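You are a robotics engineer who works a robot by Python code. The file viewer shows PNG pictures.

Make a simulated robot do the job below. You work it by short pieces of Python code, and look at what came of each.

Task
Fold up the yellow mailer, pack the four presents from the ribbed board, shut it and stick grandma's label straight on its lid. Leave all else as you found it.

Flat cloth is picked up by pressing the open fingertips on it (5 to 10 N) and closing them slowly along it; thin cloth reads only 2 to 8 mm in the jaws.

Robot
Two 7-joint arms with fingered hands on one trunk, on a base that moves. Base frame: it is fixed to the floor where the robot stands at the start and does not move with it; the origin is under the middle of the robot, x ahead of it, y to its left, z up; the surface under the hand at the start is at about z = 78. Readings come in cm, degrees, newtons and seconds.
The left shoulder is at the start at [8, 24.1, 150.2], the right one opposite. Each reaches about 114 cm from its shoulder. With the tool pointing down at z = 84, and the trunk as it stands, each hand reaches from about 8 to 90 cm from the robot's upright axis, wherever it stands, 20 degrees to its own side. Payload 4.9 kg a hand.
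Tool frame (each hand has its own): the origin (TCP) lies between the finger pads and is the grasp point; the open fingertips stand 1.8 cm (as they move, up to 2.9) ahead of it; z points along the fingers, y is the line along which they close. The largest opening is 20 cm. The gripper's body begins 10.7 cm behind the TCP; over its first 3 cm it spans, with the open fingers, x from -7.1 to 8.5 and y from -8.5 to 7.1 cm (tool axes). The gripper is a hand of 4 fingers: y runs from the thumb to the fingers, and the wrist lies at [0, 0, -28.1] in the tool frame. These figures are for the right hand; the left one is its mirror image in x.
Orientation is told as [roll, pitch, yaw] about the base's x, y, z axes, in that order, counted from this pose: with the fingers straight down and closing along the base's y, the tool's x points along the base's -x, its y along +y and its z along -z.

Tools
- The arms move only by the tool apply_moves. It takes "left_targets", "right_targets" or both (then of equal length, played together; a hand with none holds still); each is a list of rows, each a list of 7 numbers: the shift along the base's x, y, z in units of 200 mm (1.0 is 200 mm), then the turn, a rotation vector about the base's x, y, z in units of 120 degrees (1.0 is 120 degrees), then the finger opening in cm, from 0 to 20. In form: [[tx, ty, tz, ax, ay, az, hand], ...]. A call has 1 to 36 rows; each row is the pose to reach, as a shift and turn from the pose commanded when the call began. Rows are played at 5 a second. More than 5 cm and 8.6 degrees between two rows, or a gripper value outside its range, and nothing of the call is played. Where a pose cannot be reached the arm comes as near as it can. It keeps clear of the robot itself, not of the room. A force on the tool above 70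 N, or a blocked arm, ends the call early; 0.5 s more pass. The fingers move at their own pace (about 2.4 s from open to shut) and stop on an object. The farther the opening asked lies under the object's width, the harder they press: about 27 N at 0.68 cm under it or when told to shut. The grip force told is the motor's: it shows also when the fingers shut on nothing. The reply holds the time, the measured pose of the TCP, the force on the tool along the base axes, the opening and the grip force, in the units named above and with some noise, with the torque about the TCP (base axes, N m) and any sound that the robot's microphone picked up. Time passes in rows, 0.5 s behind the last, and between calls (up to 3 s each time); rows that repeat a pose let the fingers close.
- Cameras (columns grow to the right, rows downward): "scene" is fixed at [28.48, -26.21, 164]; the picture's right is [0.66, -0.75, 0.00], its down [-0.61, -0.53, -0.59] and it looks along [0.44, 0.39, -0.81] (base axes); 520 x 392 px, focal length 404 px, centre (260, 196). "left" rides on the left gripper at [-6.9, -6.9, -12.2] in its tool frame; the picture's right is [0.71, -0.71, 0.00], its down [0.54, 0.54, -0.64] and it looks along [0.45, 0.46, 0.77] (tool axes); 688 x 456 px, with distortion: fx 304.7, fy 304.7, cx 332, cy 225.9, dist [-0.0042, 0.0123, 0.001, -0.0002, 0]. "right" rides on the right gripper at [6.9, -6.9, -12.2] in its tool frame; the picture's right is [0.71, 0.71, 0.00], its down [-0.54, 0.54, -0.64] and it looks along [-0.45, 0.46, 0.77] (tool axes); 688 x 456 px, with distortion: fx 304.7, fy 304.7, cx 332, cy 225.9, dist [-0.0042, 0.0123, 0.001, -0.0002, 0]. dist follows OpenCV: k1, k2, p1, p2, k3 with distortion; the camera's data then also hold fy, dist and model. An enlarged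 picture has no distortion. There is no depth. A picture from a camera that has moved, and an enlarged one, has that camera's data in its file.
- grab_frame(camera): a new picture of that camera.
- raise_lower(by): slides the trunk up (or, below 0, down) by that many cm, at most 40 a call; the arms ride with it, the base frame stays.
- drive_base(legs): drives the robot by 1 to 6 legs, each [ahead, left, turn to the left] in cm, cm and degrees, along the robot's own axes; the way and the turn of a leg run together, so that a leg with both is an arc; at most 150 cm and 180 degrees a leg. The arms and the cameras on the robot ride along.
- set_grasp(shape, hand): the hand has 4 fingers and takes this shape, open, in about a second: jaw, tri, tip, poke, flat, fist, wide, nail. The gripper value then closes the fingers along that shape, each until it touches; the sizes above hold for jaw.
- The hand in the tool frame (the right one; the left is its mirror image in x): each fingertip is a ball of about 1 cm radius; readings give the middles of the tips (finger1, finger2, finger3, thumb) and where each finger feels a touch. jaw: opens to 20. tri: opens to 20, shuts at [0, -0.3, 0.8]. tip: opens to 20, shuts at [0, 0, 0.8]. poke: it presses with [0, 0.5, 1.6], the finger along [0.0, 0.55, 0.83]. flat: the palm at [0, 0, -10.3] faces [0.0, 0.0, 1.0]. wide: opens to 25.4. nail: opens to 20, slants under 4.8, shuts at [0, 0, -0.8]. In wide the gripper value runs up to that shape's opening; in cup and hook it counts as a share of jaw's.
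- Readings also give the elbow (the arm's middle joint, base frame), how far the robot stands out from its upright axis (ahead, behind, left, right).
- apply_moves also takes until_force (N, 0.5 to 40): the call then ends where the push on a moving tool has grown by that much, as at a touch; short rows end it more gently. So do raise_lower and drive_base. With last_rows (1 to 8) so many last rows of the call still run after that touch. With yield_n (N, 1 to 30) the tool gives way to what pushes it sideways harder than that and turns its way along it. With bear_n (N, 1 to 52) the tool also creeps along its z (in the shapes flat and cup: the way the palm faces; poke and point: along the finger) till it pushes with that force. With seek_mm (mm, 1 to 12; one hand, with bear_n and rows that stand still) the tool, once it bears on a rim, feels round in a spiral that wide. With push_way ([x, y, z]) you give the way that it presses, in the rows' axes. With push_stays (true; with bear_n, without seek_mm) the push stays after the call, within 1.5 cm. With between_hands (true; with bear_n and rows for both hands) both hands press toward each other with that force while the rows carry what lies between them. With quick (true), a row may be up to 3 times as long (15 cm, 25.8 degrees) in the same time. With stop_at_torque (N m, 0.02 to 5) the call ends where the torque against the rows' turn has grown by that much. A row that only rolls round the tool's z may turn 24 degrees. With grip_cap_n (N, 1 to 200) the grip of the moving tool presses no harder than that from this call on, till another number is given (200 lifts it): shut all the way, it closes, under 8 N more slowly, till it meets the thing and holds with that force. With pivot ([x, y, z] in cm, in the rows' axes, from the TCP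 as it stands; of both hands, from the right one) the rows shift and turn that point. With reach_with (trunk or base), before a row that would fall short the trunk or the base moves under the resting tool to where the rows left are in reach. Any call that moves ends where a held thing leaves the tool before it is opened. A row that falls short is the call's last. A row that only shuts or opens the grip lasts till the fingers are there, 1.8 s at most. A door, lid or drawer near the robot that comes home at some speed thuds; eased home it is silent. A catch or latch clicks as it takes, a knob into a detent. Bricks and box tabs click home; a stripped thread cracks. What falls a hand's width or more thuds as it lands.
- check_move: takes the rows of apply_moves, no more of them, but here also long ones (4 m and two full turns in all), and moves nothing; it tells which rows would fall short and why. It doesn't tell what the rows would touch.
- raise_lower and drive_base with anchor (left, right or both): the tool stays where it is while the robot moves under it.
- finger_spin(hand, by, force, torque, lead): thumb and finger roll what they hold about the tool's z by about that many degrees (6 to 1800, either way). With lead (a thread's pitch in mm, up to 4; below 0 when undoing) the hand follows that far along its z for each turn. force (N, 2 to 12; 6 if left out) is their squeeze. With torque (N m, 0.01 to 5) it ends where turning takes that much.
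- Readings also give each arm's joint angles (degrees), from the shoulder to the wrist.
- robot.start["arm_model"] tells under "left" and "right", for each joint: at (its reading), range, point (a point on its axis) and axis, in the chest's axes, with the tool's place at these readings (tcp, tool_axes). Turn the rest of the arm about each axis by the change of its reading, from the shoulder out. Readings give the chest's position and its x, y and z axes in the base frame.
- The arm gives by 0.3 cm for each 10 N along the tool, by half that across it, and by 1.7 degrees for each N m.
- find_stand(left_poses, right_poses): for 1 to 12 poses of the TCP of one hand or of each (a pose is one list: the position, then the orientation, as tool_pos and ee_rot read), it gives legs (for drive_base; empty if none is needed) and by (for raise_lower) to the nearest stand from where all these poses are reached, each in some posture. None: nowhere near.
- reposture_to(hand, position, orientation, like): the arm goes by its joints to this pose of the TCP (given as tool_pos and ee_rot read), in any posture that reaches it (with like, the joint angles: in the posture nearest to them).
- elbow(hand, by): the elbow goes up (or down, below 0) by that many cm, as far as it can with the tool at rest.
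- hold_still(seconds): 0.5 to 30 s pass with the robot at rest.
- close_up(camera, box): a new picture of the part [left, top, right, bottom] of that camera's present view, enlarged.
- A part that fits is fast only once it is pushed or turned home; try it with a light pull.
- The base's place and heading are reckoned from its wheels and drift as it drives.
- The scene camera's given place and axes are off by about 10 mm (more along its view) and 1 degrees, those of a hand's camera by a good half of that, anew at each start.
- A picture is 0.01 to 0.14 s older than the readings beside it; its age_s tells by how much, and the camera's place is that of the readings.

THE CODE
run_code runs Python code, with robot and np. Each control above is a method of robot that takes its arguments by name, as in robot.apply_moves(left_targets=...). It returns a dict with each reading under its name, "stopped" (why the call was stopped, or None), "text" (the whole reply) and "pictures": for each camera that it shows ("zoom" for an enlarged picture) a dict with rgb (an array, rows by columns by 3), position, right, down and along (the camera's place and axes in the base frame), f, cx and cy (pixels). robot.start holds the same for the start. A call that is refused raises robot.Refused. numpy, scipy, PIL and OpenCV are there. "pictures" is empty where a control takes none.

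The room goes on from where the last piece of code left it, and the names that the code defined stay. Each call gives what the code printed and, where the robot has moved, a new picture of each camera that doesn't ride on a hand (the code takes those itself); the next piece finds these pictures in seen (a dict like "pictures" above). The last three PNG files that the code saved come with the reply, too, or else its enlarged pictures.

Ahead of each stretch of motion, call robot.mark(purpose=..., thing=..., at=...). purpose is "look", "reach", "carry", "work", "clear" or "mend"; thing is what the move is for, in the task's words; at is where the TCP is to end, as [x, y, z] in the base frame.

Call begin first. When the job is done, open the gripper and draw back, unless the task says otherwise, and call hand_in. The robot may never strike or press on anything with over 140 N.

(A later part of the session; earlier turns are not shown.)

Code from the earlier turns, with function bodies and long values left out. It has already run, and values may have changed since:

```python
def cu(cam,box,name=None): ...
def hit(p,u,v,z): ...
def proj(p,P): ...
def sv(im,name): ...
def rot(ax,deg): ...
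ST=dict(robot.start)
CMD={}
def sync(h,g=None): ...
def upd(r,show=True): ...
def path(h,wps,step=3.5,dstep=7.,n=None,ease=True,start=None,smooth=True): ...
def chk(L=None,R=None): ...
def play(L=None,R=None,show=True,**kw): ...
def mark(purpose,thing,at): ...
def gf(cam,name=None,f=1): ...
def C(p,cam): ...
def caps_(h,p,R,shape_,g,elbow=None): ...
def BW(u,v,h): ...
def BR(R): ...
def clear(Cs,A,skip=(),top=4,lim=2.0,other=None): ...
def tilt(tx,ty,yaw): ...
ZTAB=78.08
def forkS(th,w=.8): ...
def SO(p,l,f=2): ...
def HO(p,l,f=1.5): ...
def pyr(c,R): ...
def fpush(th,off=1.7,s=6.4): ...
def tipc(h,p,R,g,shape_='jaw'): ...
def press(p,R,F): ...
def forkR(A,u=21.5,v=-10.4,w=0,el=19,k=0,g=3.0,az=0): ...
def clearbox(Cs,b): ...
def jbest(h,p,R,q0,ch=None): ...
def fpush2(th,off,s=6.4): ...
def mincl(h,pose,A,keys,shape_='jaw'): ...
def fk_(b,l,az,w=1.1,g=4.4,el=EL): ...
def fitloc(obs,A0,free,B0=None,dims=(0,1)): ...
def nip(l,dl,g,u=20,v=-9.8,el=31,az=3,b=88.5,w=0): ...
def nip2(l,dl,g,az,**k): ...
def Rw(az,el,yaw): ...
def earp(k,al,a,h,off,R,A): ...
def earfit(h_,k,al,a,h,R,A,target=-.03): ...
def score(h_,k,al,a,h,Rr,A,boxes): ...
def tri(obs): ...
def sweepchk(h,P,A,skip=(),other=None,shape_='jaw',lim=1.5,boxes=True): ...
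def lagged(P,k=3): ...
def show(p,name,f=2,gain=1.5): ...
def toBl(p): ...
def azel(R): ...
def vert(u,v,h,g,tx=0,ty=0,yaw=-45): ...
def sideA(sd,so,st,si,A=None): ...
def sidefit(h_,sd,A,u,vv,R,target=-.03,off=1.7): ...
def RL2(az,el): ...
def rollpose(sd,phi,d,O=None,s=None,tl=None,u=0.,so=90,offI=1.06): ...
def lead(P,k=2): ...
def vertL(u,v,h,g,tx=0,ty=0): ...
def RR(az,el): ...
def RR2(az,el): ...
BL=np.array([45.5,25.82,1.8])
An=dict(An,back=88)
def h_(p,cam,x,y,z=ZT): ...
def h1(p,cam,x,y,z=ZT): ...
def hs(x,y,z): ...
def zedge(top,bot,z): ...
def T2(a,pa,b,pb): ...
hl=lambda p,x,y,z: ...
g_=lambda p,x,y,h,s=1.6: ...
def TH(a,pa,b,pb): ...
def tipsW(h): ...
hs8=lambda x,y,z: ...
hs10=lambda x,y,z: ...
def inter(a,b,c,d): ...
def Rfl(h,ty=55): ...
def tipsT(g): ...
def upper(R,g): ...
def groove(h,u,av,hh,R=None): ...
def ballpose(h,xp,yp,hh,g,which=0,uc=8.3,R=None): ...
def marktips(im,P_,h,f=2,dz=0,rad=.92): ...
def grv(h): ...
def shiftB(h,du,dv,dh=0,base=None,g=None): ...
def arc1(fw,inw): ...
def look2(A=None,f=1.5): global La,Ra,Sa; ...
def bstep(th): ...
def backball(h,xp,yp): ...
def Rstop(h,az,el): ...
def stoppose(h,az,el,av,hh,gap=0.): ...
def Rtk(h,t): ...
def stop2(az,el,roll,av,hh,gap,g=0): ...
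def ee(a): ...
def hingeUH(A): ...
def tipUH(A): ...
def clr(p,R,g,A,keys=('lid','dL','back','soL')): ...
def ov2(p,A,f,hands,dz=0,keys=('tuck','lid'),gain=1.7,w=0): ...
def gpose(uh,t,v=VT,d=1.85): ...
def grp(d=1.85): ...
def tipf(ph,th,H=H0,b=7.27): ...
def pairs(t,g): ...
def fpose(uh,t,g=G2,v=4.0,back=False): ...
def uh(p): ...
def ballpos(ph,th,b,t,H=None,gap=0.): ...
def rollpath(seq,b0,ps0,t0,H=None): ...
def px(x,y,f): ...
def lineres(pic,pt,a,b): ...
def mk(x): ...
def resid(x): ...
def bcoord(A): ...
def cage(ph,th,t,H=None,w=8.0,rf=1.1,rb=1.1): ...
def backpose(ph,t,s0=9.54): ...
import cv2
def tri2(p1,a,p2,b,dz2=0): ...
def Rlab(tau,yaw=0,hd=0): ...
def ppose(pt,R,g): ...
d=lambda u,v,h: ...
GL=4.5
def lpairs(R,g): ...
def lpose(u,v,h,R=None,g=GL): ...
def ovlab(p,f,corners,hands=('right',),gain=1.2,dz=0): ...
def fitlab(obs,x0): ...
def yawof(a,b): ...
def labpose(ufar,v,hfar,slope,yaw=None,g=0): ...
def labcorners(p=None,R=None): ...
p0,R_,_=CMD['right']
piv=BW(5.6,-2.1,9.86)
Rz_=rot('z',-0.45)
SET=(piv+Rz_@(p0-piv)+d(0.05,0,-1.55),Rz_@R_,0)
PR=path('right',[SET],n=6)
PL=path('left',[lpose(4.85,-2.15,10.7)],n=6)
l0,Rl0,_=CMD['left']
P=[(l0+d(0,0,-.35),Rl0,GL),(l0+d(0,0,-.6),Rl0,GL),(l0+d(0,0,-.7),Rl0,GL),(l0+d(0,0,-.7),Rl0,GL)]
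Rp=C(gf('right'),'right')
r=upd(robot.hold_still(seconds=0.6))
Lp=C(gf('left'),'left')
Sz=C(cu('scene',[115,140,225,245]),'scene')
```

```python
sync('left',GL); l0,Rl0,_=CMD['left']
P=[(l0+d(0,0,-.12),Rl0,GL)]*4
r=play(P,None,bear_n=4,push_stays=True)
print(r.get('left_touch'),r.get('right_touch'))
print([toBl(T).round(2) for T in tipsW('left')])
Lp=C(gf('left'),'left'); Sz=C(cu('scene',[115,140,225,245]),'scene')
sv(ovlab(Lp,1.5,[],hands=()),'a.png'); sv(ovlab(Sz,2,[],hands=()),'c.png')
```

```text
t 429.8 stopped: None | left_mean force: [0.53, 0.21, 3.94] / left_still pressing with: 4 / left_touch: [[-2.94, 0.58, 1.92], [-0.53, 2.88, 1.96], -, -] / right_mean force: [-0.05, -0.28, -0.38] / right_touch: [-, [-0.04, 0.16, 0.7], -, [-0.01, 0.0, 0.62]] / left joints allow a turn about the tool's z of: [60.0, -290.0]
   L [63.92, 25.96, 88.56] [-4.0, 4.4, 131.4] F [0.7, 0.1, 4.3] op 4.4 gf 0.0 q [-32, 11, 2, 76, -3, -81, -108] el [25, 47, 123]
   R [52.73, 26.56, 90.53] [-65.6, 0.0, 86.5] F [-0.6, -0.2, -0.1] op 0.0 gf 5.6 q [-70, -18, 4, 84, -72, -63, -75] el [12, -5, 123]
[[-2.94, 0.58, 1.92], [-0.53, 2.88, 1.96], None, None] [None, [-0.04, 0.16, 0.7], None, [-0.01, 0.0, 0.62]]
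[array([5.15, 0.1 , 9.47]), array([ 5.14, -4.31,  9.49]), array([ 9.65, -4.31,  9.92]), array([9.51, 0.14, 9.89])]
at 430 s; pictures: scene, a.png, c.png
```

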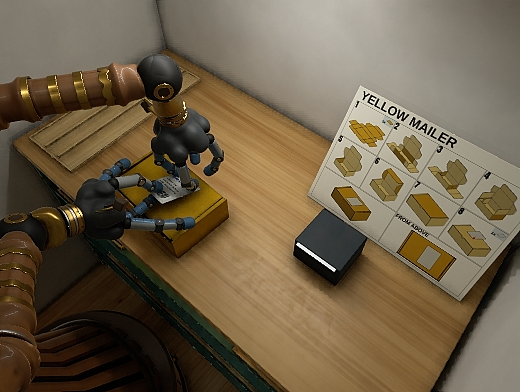

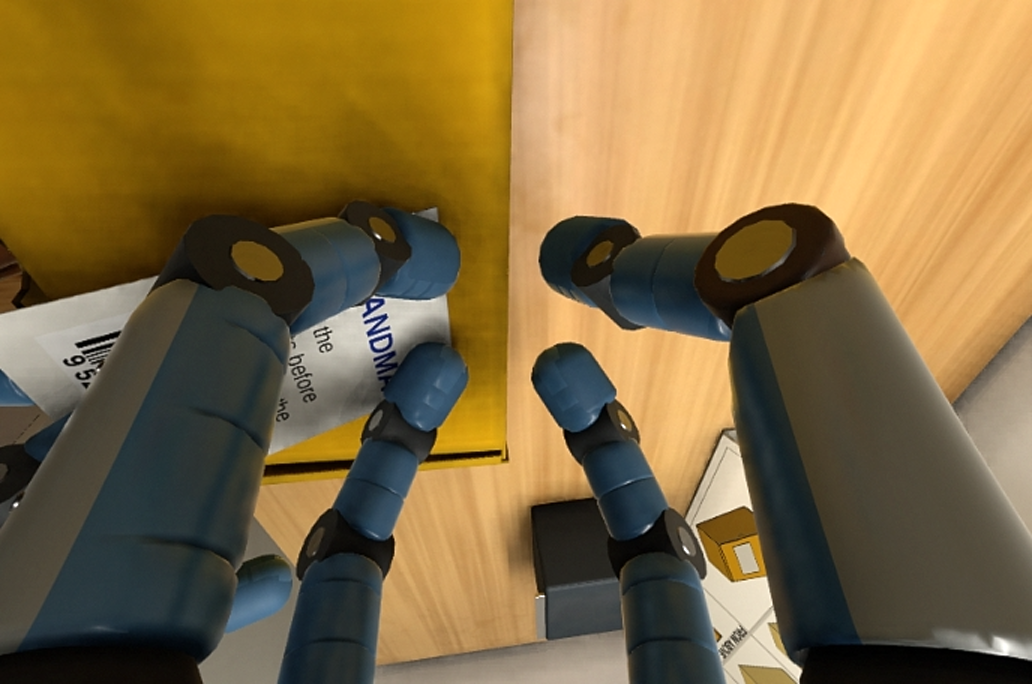

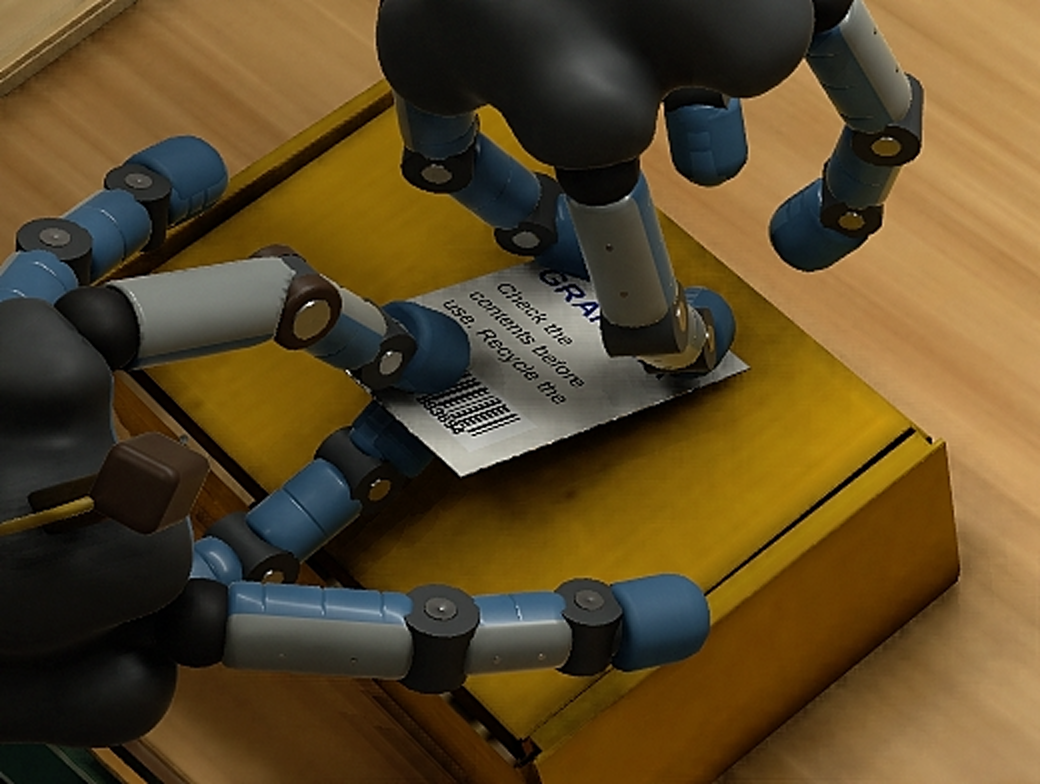

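```python
p0,R_,_=CMD['right']
P=[(p0,R_,1.3),(p0+d(-.3,0,0),R_,1.3),(p0+d(-1.0,0,0),R_,1.3),(p0+d(-1.9,0,0),R_,1.3),(p0+d(-2.9,0,0),R_,1.3),(p0+d(-4.2,0,0.1),R_,1.5),(p0+d(-5.7,-.5,.5),R_,2)]
P+=path('right',[(p0+d(-8.5,-6,2.5),R_,4),(p0+d(-9,-20,5),R_,6)],start=P[-1],ease=False,step=3.2)
for i,a in enumerate(P):
    Cs=caps_('right',a[0],a[1],'tip',a[2]); print(i,a[0].round(1),clear(Cs,An,top=1,lim=2))
c=chk(None,P)
if 'every row' in c['text']:
    mark('clear',"grandma's label",P[-1][0])
    r=play(None,P)
    print(r.get('left_touch'),[l for l in r['text'].split('\n') if 'sound' in l])
    print([toBl(T).round(2) for T in tipsW('left')])
    Lp=C(gf('left'),'left'); Sz=C(cu('scene',[115,140,225,245]),'scene'); Rp=C(gf('right'),'right')
    sv(ovlab(Lp,1.5,[],hands=()),'a.png'); sv(ovlab(Rp,1.5,[],hands=()),'b.png'); sv(ovlab(Sz,2,[],hands=()),'c.png')
```

```text
0 [52.9 26.6 90.5] [(0.6, 'm1', 'front')]
1 [52.6 26.6 90.5] [(0.7, 'm1', 'front')]
2 [51.9 26.7 90.5] [(0.8, 'm1', 'front')]
3 [51.  26.7 90.5] [(1.0, 'm1', 'front')]
4 [50.  26.8 90.5] [(1.3, 'd1', 'front')]
5 [48.7 26.8 90.6] [(1.4, 'd1', 'front')]
6 [47.2 26.4 91. ] [(1.8, 'd1', 'front')]
7 [45.5 24.1 92. ] []
8 [44.2 21.6 92.8] []
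9 [43.7 19.  93.5] []
10 [43.3 16.2 94.2] []
11 [43.  13.3 94.7] []
12 [42.8 10.3 95.2] []
13 [42.8  7.2 95.5] []
check: every row is in reach
right fingertips at the last pose, as now bent (base frame): [[42.5, -4.4, 95.1], [42.9, 7.2, 94.4], [44.0, 18.7, 95.1], [43.5, 7.2, 95.7]]
t 434.7 stopped: None | left_still pressing with: 4 / left_touch: [[-2.96, 0.56, 1.92], -, -, -] / right joints allow a turn about the tool's z of: [240.0, -110.0]
   L [63.87, 26.06, 88.24] [-4.1, 4.1, 131.4] F [-0.9, 1.3, 4.7] op 4.45 gf 0.0 q [-32, 11, 2, 76, -3, -81, -108] el [25, 47, 123]
   R [42.79, 7.24, 95.42] [-65.4, -0.1, 86.5] F [0.1, -0.8, 0.6] op 5.87 gf 0.0 q [-74, -45, 1, 104, -74, -67, -65] el [7, -23, 132]
[[-2.96, 0.56, 1.92], None, None, None] []
[array([5.04, 0.18, 9.11]), array([ 5.12, -4.33,  9.13]), array([ 9.59, -4.21,  9.58]), array([9.45, 0.24, 9.57])]
at 435 s; pictures: scene, a.png, b.png, c.png
```

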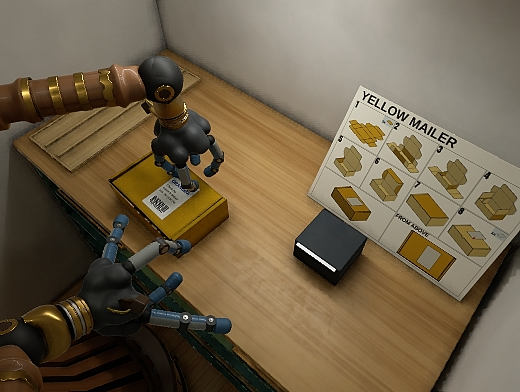

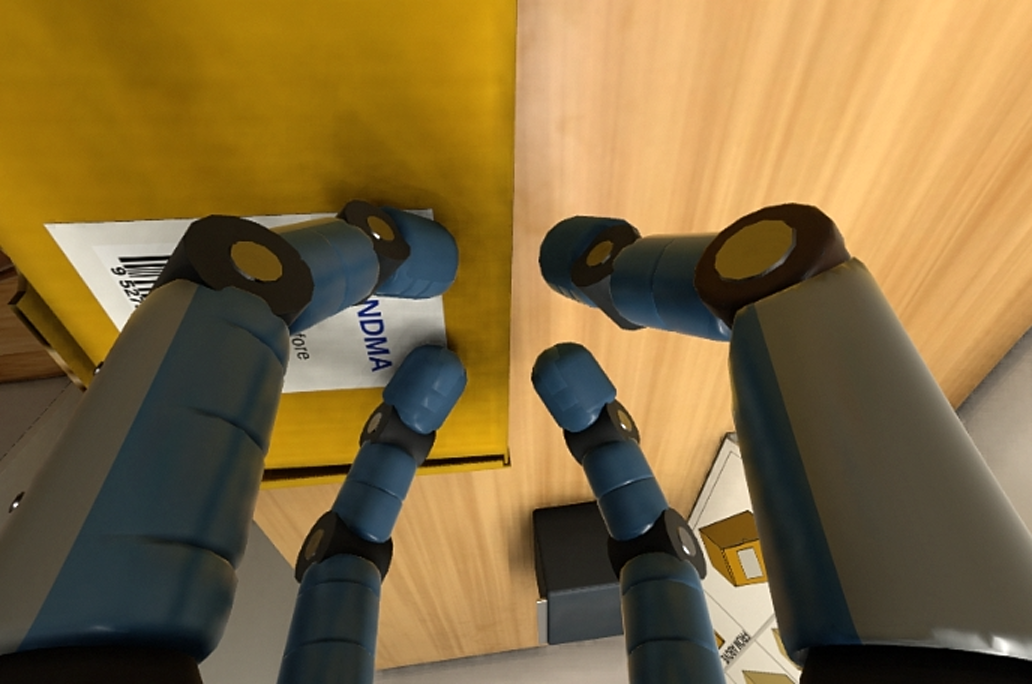

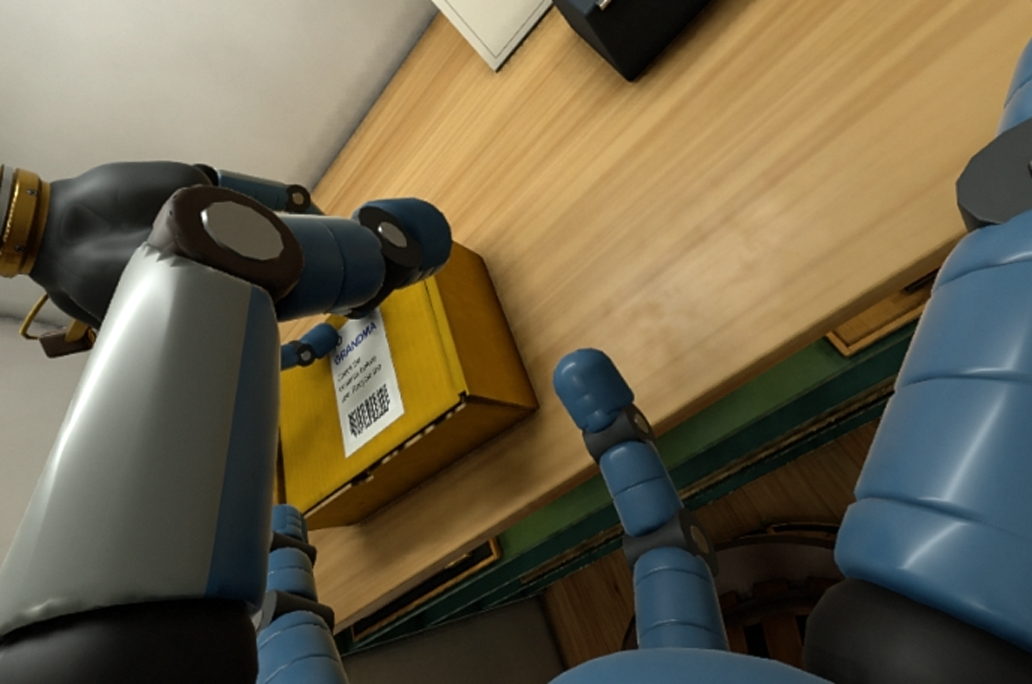

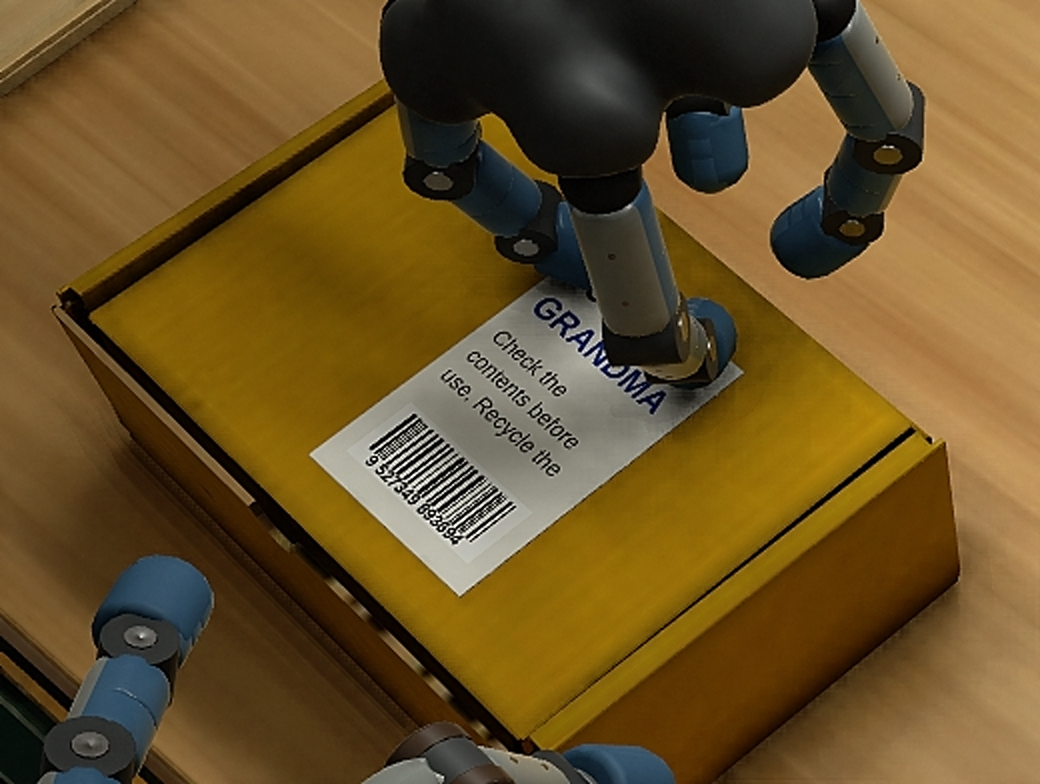

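```python
def labmeas(pic,pts,f,z=86.25):
    q={k:hit(pic,*px(*a,f),z) for k,a in pts.items()}; print({k:toBl(v)[:2].round(2) for k,v in q.items()}); return q
q=labmeas(Sz,dict(fl=(309,455),fr=(461,597),br=(743,371),FL=(90,315),FR=(520,737),BR=(912,429)),2)
print('label',yawof(q['br'],q['fr']),yawof(q['fl'],q['fr'])-90,'lid',yawof(q['BR'],q['FR']),yawof(q['FL'],q['FR'])-90)
q=labmeas(Lp,dict(fl=(44,224),bl=(432,209)),1.5); print(yawof(q['bl'],q['fl']))
sync('left',GL); l0,Rl0,_=CMD['left']
RV=BR(tilt(-1,0,135)); GV=4.8
def vpose(u,h,v=-2.15): return (BW(u,v,h)-tipsT(GV).mean(0)@RV.T,RV,GV)
P=[(l0+d(0,0,.7),Rl0,GL)]+path('left',[vpose(2.25,10.0)],start=(l0+d(0,0,.7),Rl0,GL),n=3)+[vpose(2.25,9.4)]
mark('work',"grandma's label",vpose(2.25,9.1)[0])
r=play(P,None)
r=play([vpose(2.25,9.1)]*5,None,bear_n=12)
print(r.get('left_touch'),[l for l in r['text'].split('\n') if 'sound' in l]); print([toBl(T).round(2) for T in tipsW('left')])
Sz=C(cu('scene',[115,140,225,245]),'scene'); sv(ovlab(Sz,2,[],hands=()),'c.png')
```

```text
{'fl': array([-6.24,  1.36]), 'fr': array([-6.18, -6.23]), 'br': array([ 5.3 , -5.87]), 'FL': array([-7.85, 10.97]), 'FR': array([ -7.97, -11.33]), 'BR': array([  7.49, -11.39])}
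label -1.589755063008664 -2.9547192535455196 lid -3.6247159009734373 -3.7019407711043044
{'fl': array([-5.68,  1.59]), 'bl': array([5.52, 1.48])}
-3.9713709997999973
t 436.1 stopped: None | left joints allow a turn about the tool's z of: [60.0, -280.0]
   L [58.84, 26.27, 88.29] [-0.7, 0.9, 131.6] F [-0.6, -0.3, -0.2] op 4.78 gf 0.0 q [-33, 7, 1, 80, 0, -86, -107] el [23, 48, 122]
   R [42.82, 7.23, 95.41] [-65.4, -0.1, 86.5] F [0.4, -0.5, -0.3] op 5.87 gf 0.1 q [-74, -45, 1, 104, -74, -67, -65] el [7, -23, 132]
t 437.6 stopped: None | left_mean force: [-2.22, 1.76, 12.79] / left_touch: [[-3.12, 0.27, 1.78], [0.08, 3.25, 1.85], [3.05, -0.01, 1.87], [0.01, -3.45, 1.89]] / right_mean force: [-0.12, -0.12, 0.1] / left joints allow a turn about the tool's z of: [60.0, -280.0]
   L [58.83, 26.22, 87.89] [-1.1, 1.0, 131.6] F [-2.8, 1.3, 11.9] op 4.74 gf 0.1 q [-33, 8, 0, 79, -1, -86, -107] el [23, 48, 122]
   R [42.76, 7.25, 95.42] [-65.4, -0.1, 86.5] F [-0.3, -0.8, 0.7] op 5.87 gf 0.0 q [-74, -45, 1, 104, -74, -67, -65] el [7, -23, 132]
[[-3.12, 0.27, 1.78], [0.08, 3.25, 1.85], [3.05, -0.01, 1.87], [0.01, -3.45, 1.89]] []
[array([-0.17,  0.21,  8.96]), array([-0.24, -4.59,  8.93]), array([ 4.51, -4.51,  9.07]), array([4.61, 0.2 , 9.01])]
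at 438 s; pictures: scene, c.png
```

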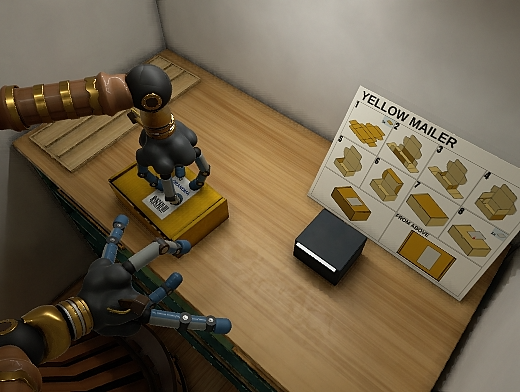

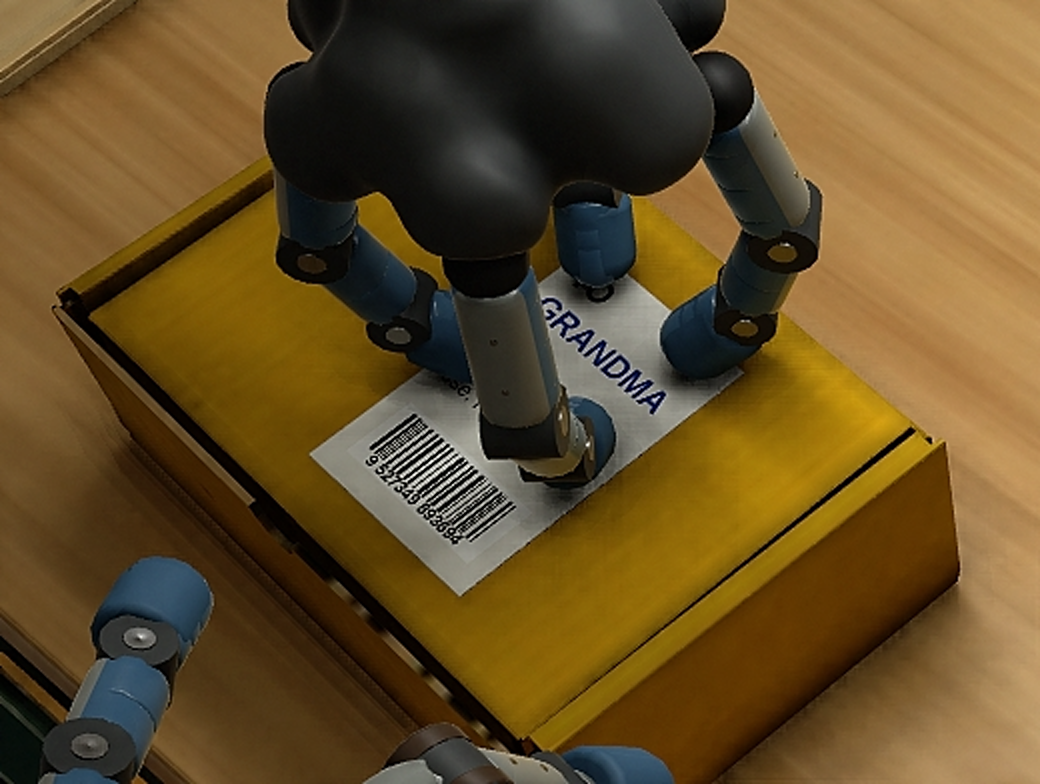

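```python
sync('left',GV)
P=[vpose(2.2,9.7),vpose(.8,10.0),vpose(-1.3,10.0),vpose(-2.3,9.6),vpose(-2.3,9.2)]
mark('work',"grandma's label",vpose(-2.3,8.9)[0])
r=play(P,None)
r=play([vpose(-2.3,8.9)]*5,None,bear_n=12)
print(r.get('left_touch'),[l for l in r['text'].split('\n') if 'sound' in l]); print([toBl(T).round(2) for T in tipsW('left')])
Sz=C(cu('scene',[115,140,225,245]),'scene'); sv(ovlab(Sz,2,[],hands=()),'c.png')
Lp=C(gf('left'),'left'); sv(ovlab(Lp,1.5,[],hands=()),'a.png')
```

```text
t 439.1 stopped: None | left_touch: [-, -, [3.2, -0.41, 1.92], [0.56, -3.5, 1.95]] / left joints allow a turn about the tool's z of: [60.0, -270.0]
   L [54.45, 26.67, 87.89] [-0.6, 0.4, 131.7] F [-0.7, -0.2, 3.1] op 5.0 gf 0.0 q [-34, 3, -1, 85, 0, -87, -104] el [20, 49, 122]
   R [42.8, 7.24, 95.42] [-65.4, -0.1, 86.5] F [-0.1, -0.9, 0.2] op 5.87 gf 0.0 q [-74, -45, 1, 104, -74, -67, -65] el [7, -23, 132]
t 440.6 stopped: None | left_mean force: [-0.34, 1.56, 12.4] / left_touch: [-, -, [3.17, -0.06, 1.81], [0.31, -3.48, 1.89]] / right_mean force: [0.08, -0.13, 0.17] / left joints allow a turn about the tool's z of: [60.0, -270.0]
   L [54.62, 26.55, 87.74] [-0.9, 0.9, 131.8] F [-0.2, -0.2, 12.3] op 4.8 gf 0.3 q [-34, 3, -1, 85, -1, -86, -104] el [20, 49, 122]
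   R [42.77, 7.25, 95.42] [-65.4, -0.1, 86.5] F [-0.8, 0.8, -0.6] op 5.87 gf 0.2 q [-74, -45, 1, 104, -74, -67, -65] el [7, -23, 132]
[None, None, [3.17, -0.06, 1.81], [0.31, -3.48, 1.89]] []
[array([-4.41,  0.28,  8.82]), array([-4.41, -4.47,  8.81]), array([ 0.22, -4.42,  8.92]), array([0.28, 0.31, 8.92])]
at 441 s; pictures: scene, c.png, a.png
```

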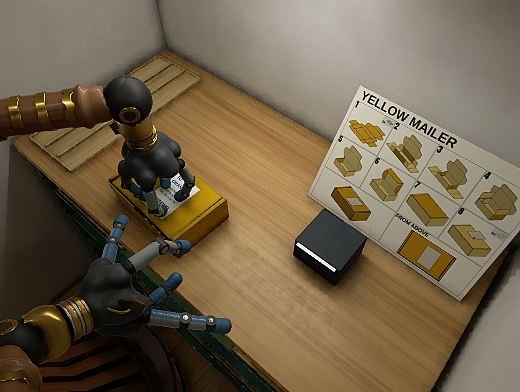

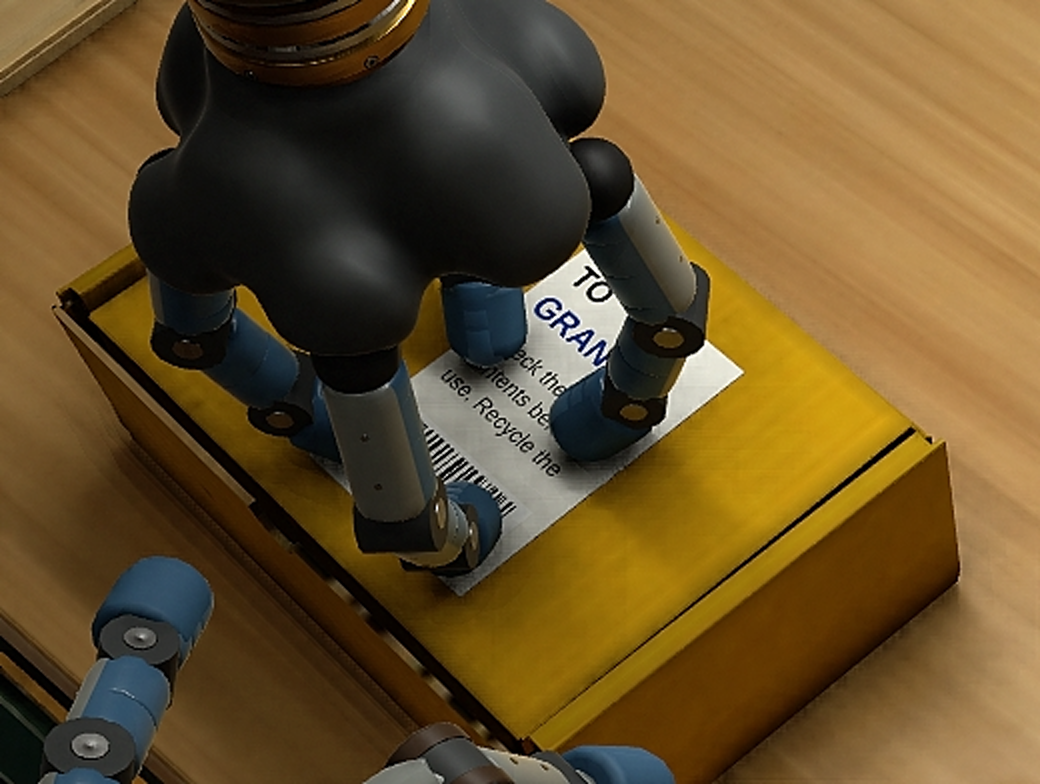

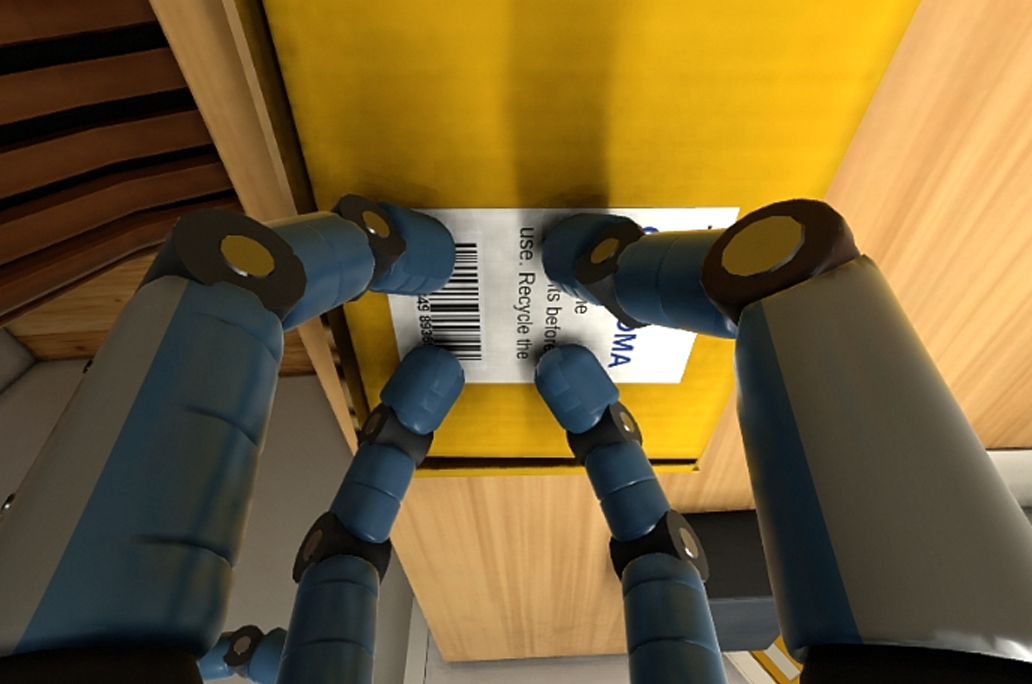

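```python
sync('left',GV); l0,Rl0,_=CMD['left']
R3=BR(tilt(-4,0,135))
P=path('left',[(l0+d(0,0,.1),R3,GV)],n=2); P+=[P[-1]]*3
mark('work',"grandma's label",P[-1][0])
r=play(P,None,bear_n=10)
print(r.get('left_touch')); print([toBl(T).round(2) for T in tipsW('left')])
S0=C(cu('scene',[115,140,225,245]),'scene')
l0,Rl0,_=CMD['left']
P=[(l0+d(0,0,.15),Rl0,GV),(l0+d(0,0,.18),Rl0,GV)]+[(l0+d(x,0,.18+x*.03),Rl0,GV) for x in(.4,.9,1.4,1.8)]
r=play(P,None,bear_n=3.5)
print(r.get('left_touch')); print([toBl(T).round(2) for T in tipsW('left')])
Sz=C(cu('scene',[115,140,225,245]),'scene'); sv(ovlab(S0,2,[],hands=()),'a.png'); sv(ovlab(Sz,2,[],hands=()),'b.png')
```

```text
t 442.0 stopped: None | left_mean force: [-1.62, 0.02, 10.13] / left_touch: [[-3.12, 0.52, 1.87], [-0.54, 3.03, 1.9], [3.26, 0.6, 1.98], [-0.52, -3.6, 2.02]] / right_mean force: [0.03, -0.1, -0.04] / left joints allow a turn about the tool's z of: [60.0, -270.0]
   L [54.59, 26.57, 87.77] [-2.1, 2.5, 131.1] F [-0.4, 0.1, 9.8] op 4.71 gf 0.1 q [-34, 1, -1, 86, -2, -85, -104] el [19, 50, 122]
   R [42.78, 7.24, 95.42] [-65.4, -0.1, 86.5] F [0.7, 0.0, 0.6] op 5.87 gf 0.1 q [-74, -45, 1, 104, -74, -67, -65] el [7, -23, 132]
[[-3.12, 0.52, 1.87], [-0.54, 3.03, 1.9], [3.26, 0.6, 1.98], [-0.52, -3.6, 2.02]]
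[array([-4.38,  0.33,  8.76]), array([-4.44, -4.43,  8.77]), array([ 0.39, -4.58,  8.9 ]), array([0.39, 0.34, 8.93])]
t 443.7 stopped: None | left_touch: [[-3.32, 0.65, 2.03], -, -, -] / left joints allow a turn about the tool's z of: [60.0, -270.0]
   L [56.2, 26.5, 88.12] [-2.2, 2.3, 131.0] F [-1.4, 0.4, 2.7] op 4.95 gf 0.1 q [-33, 3, -1, 84, -2, -85, -105] el [20, 49, 122]
   R [42.81, 7.24, 95.42] [-65.4, -0.1, 86.5] F [0.8, -0.3, 0.7] op 5.87 gf 0.0 q [-74, -45, 1, 104, -74, -67, -65] el [7, -23, 132]
[[-3.32, 0.65, 2.03], None, None, None]
[array([-2.8 ,  0.43,  8.95]), array([-2.92, -4.42,  9.03]), array([ 1.88, -4.49,  9.39]), array([1.96, 0.32, 9.4 ])]
at 444 s; pictures: scene, a.png, b.png
```

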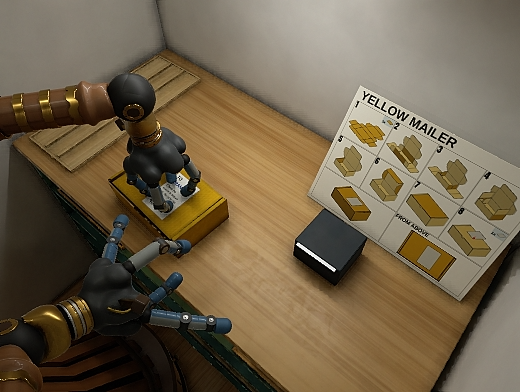

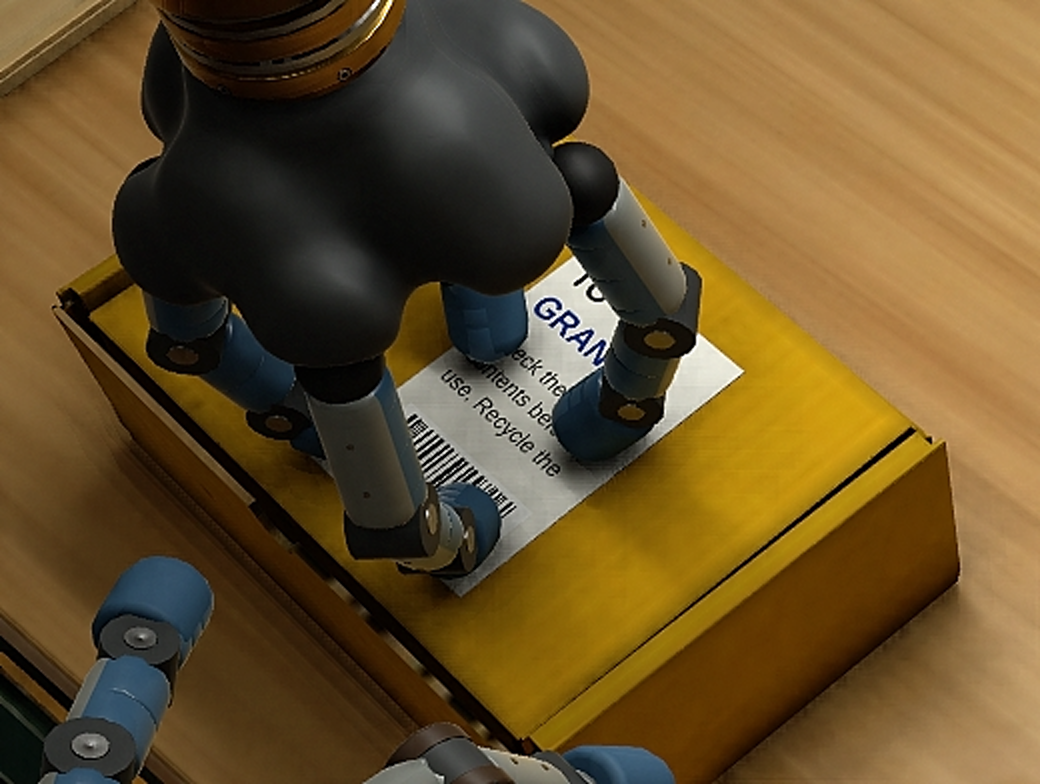

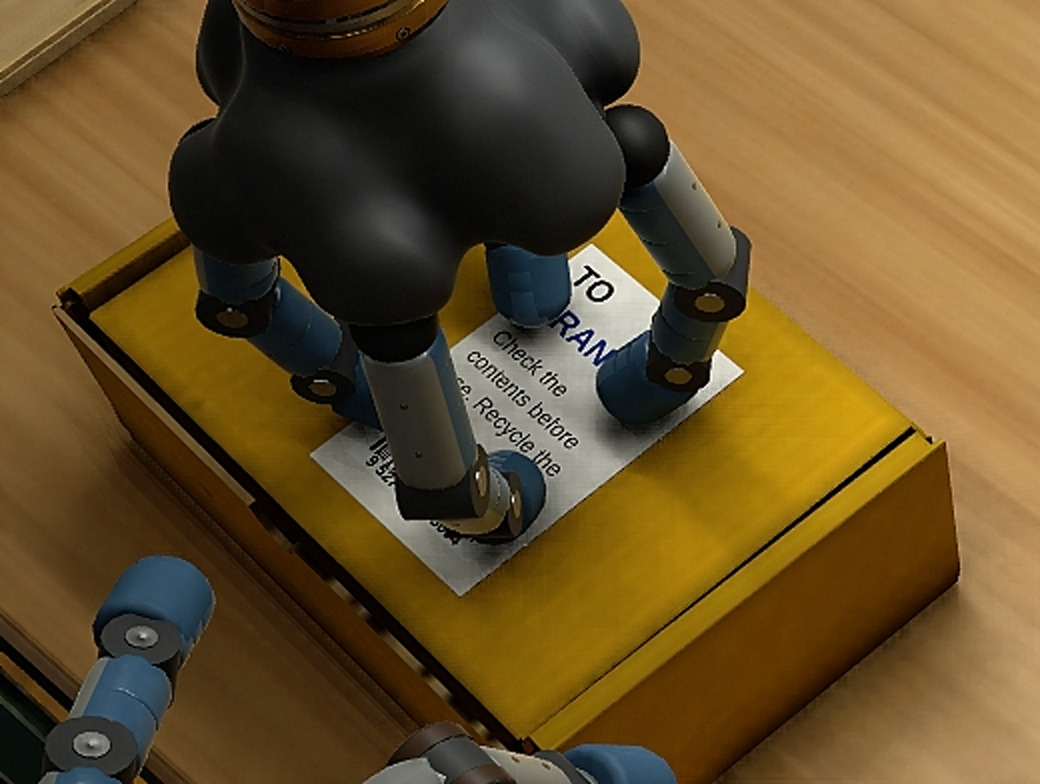

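```python
sync('left',GV); sync('right',6); l0,Rl0,_=CMD['left']; p0,R_,_=CMD['right']
PL=[(l0+d(0,0,1.2),Rl0,GV)]+path('left',[(l0+d(-.5,1.5,7),Rl0,8),(np.array([50,43,103.]),BR(tilt(-15,0,135)),16)],start=(l0+d(0,0,1.2),Rl0,GV),step=3.4)
PR=path('right',[(p0+np.array([-2,-9,6.]),R_,16)],n=len(PL))
c=chk(PL,PR)
if 'every row' in c['text']:
    mark('clear','yellow mailer',PL[-1][0])
    r=play(PL,PR,grip_cap_n=200)
    Sz=C(cu('scene',[95,130,245,270]),'scene'); show(Sz,'a.png',2,1.3)
    Lp=C(gf('left'),'left'); show(Lp,'b.png',1.5,1.1); Rp=C(gf('right'),'right'); show(Rp,'c.png',1.5,1.2)
```

```text
check: every row is in reach
left fingertips at the last pose, as now bent (base frame): [[48.1, 45.5, 101.2], [47.8, 40.7, 101.3], [52.4, 40.4, 102.6], [52.7, 45.2, 102.6]]
right fingertips at the last pose, as now bent (base frame): [[38.5, -16.3, 101.9], [39.7, -1.7, 97.4], [40.4, 12.9, 101.9], [43.0, -1.9, 104.6]]
t 446.8 stopped: None | left joints allow a turn about the tool's z of: [100.0, -170.0] / right joints allow a turn about the tool's z of: [240.0, -120.0]
   L [49.8, 42.77, 102.78] [-10.9, 10.8, 130.7] F [0.1, 0.6, 0.9] op 15.78 gf 0.0 q [-28, -20, 6, 126, -3, -91, -116] el [4, 59, 123]
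   R [40.65, -1.75, 101.37] [-65.4, -0.1, 86.5] F [-0.3, 0.7, 0.5] op 15.95 gf 0.1 q [-74, -60, 2, 115, -74, -65, -62] el [5, -30, 140]
at 447 s; pictures: scene, a.png, b.png, c.png
```

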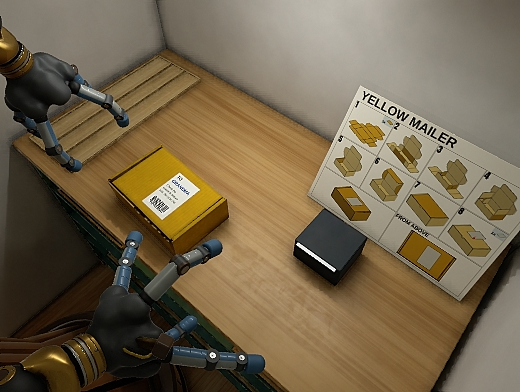

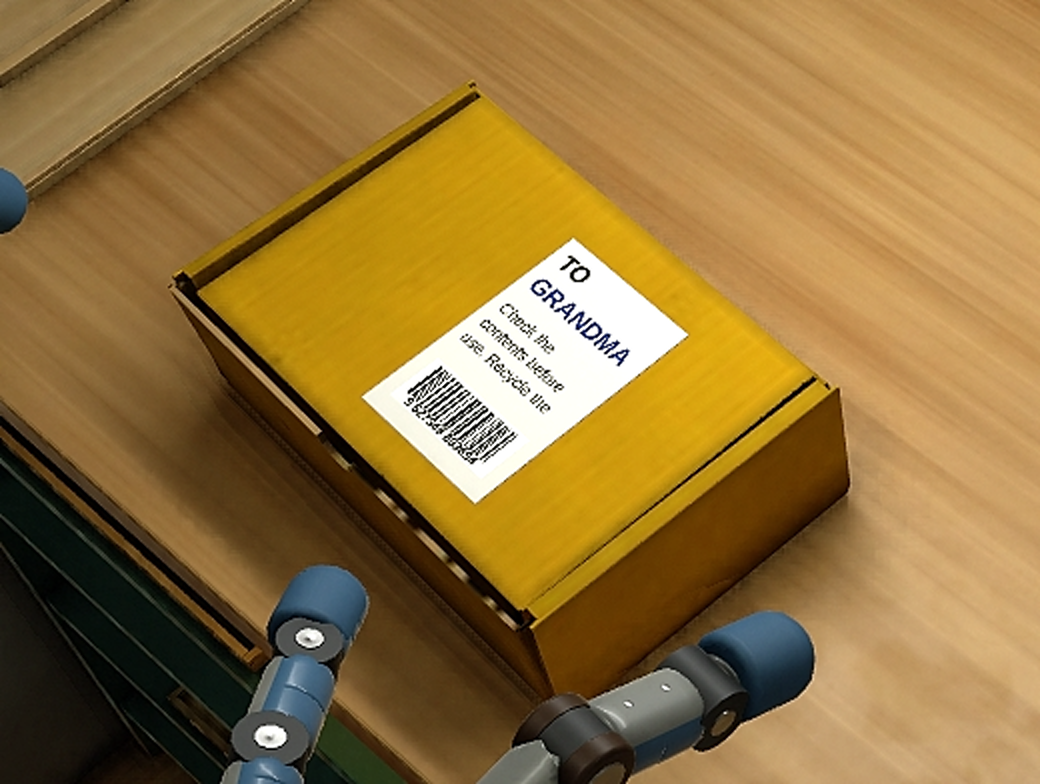

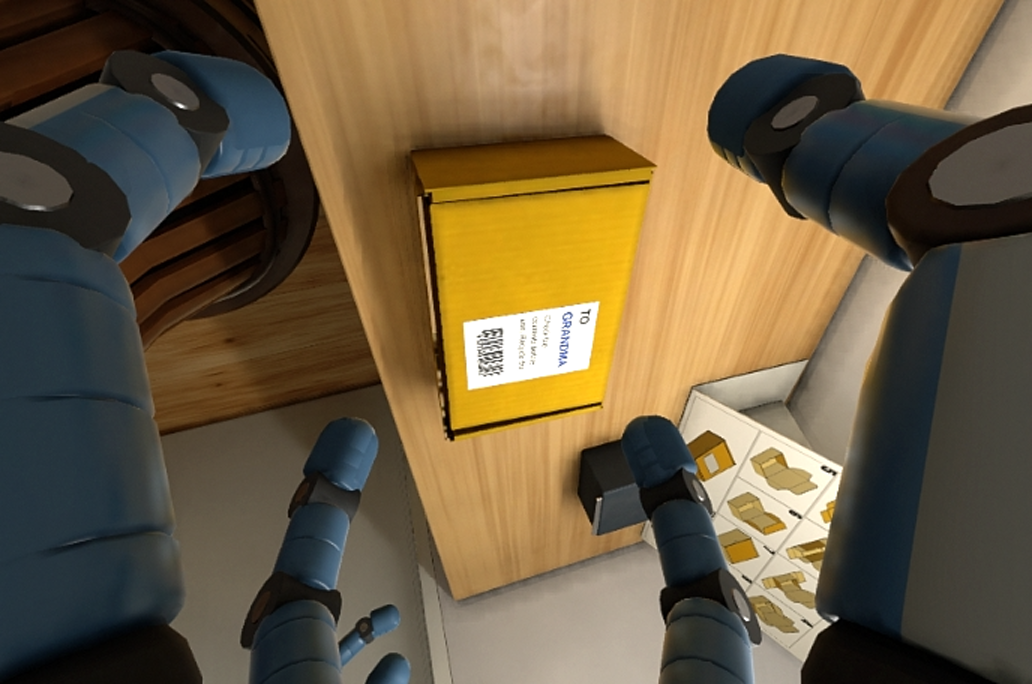

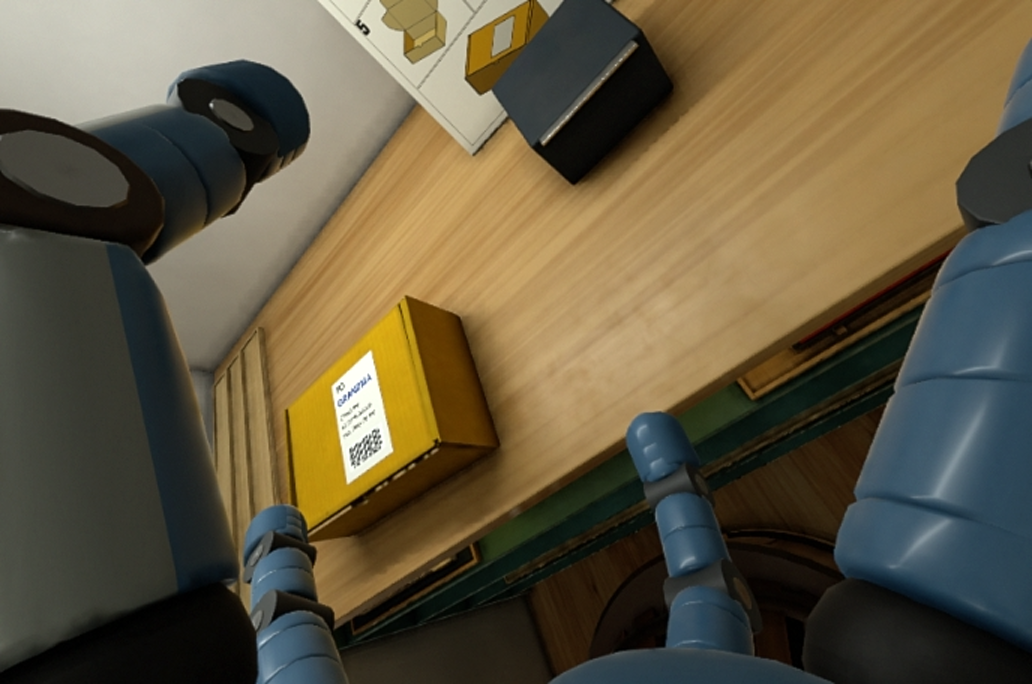

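```python
Lz=C(cu('left',[255,80,455,305]),'left')
# top-down rectification on the lid plane
us=np.arange(10,-10,-.025); vs=np.arange(14,-14,-.025); U,V=np.meshgrid(us,vs,indexing='ij')
o=BW(0,0,0); eu=BW(1,0,0)-o; ev=BW(0,1,0)-o
Pw=o+U[...,None]*eu+V[...,None]*ev; Pw[...,2]=ZTAB+8.1+U*0.025
uv=proj(Lz,Pw.reshape(-1,3)).reshape(U.shape+(2,)).astype(np.float32)
top=cv2.remap(Lz['rgb'],uv[...,0],uv[...,1],cv2.INTER_LINEAR); sv(top,'a.png')
m=(top.min(2)>150).astype(np.uint8); m[:,:380]=0; m[:,900:]=0; m[:110]=0; m[690:]=0
m=cv2.morphologyEx(m,cv2.MORPH_CLOSE,np.ones((25,25),np.uint8))
cnt=max(cv2.findContours(m,cv2.RETR_EXTERNAL,cv2.CHAIN_APPROX_NONE)[0],key=cv2.contourArea); (cx,cy),(w,h),a=cv2.minAreaRect(cnt)
print('label centre u,v',10-cy*.025,14-cx*.025,'size',w*.025,h*.025,'angle',a)
S=gf('scene'); s0=robot.start['pictures']['scene']['rgb']
sv(cv2.resize(np.hstack([s0,S['rgb']]),None,fx=1.15,fy=1.15),'b.png')
sv(cv2.resize((s0*.5+S['rgb']*.5).astype(np.uint8),None,fx=2,fy=2),'c.png')
```

```text
label centre u,v -0.0625 -2.400000000000002 size 11.475000000000001 7.6000000000000005 angle 90.0
at 447 s; pictures: a.png, b.png, c.png
```

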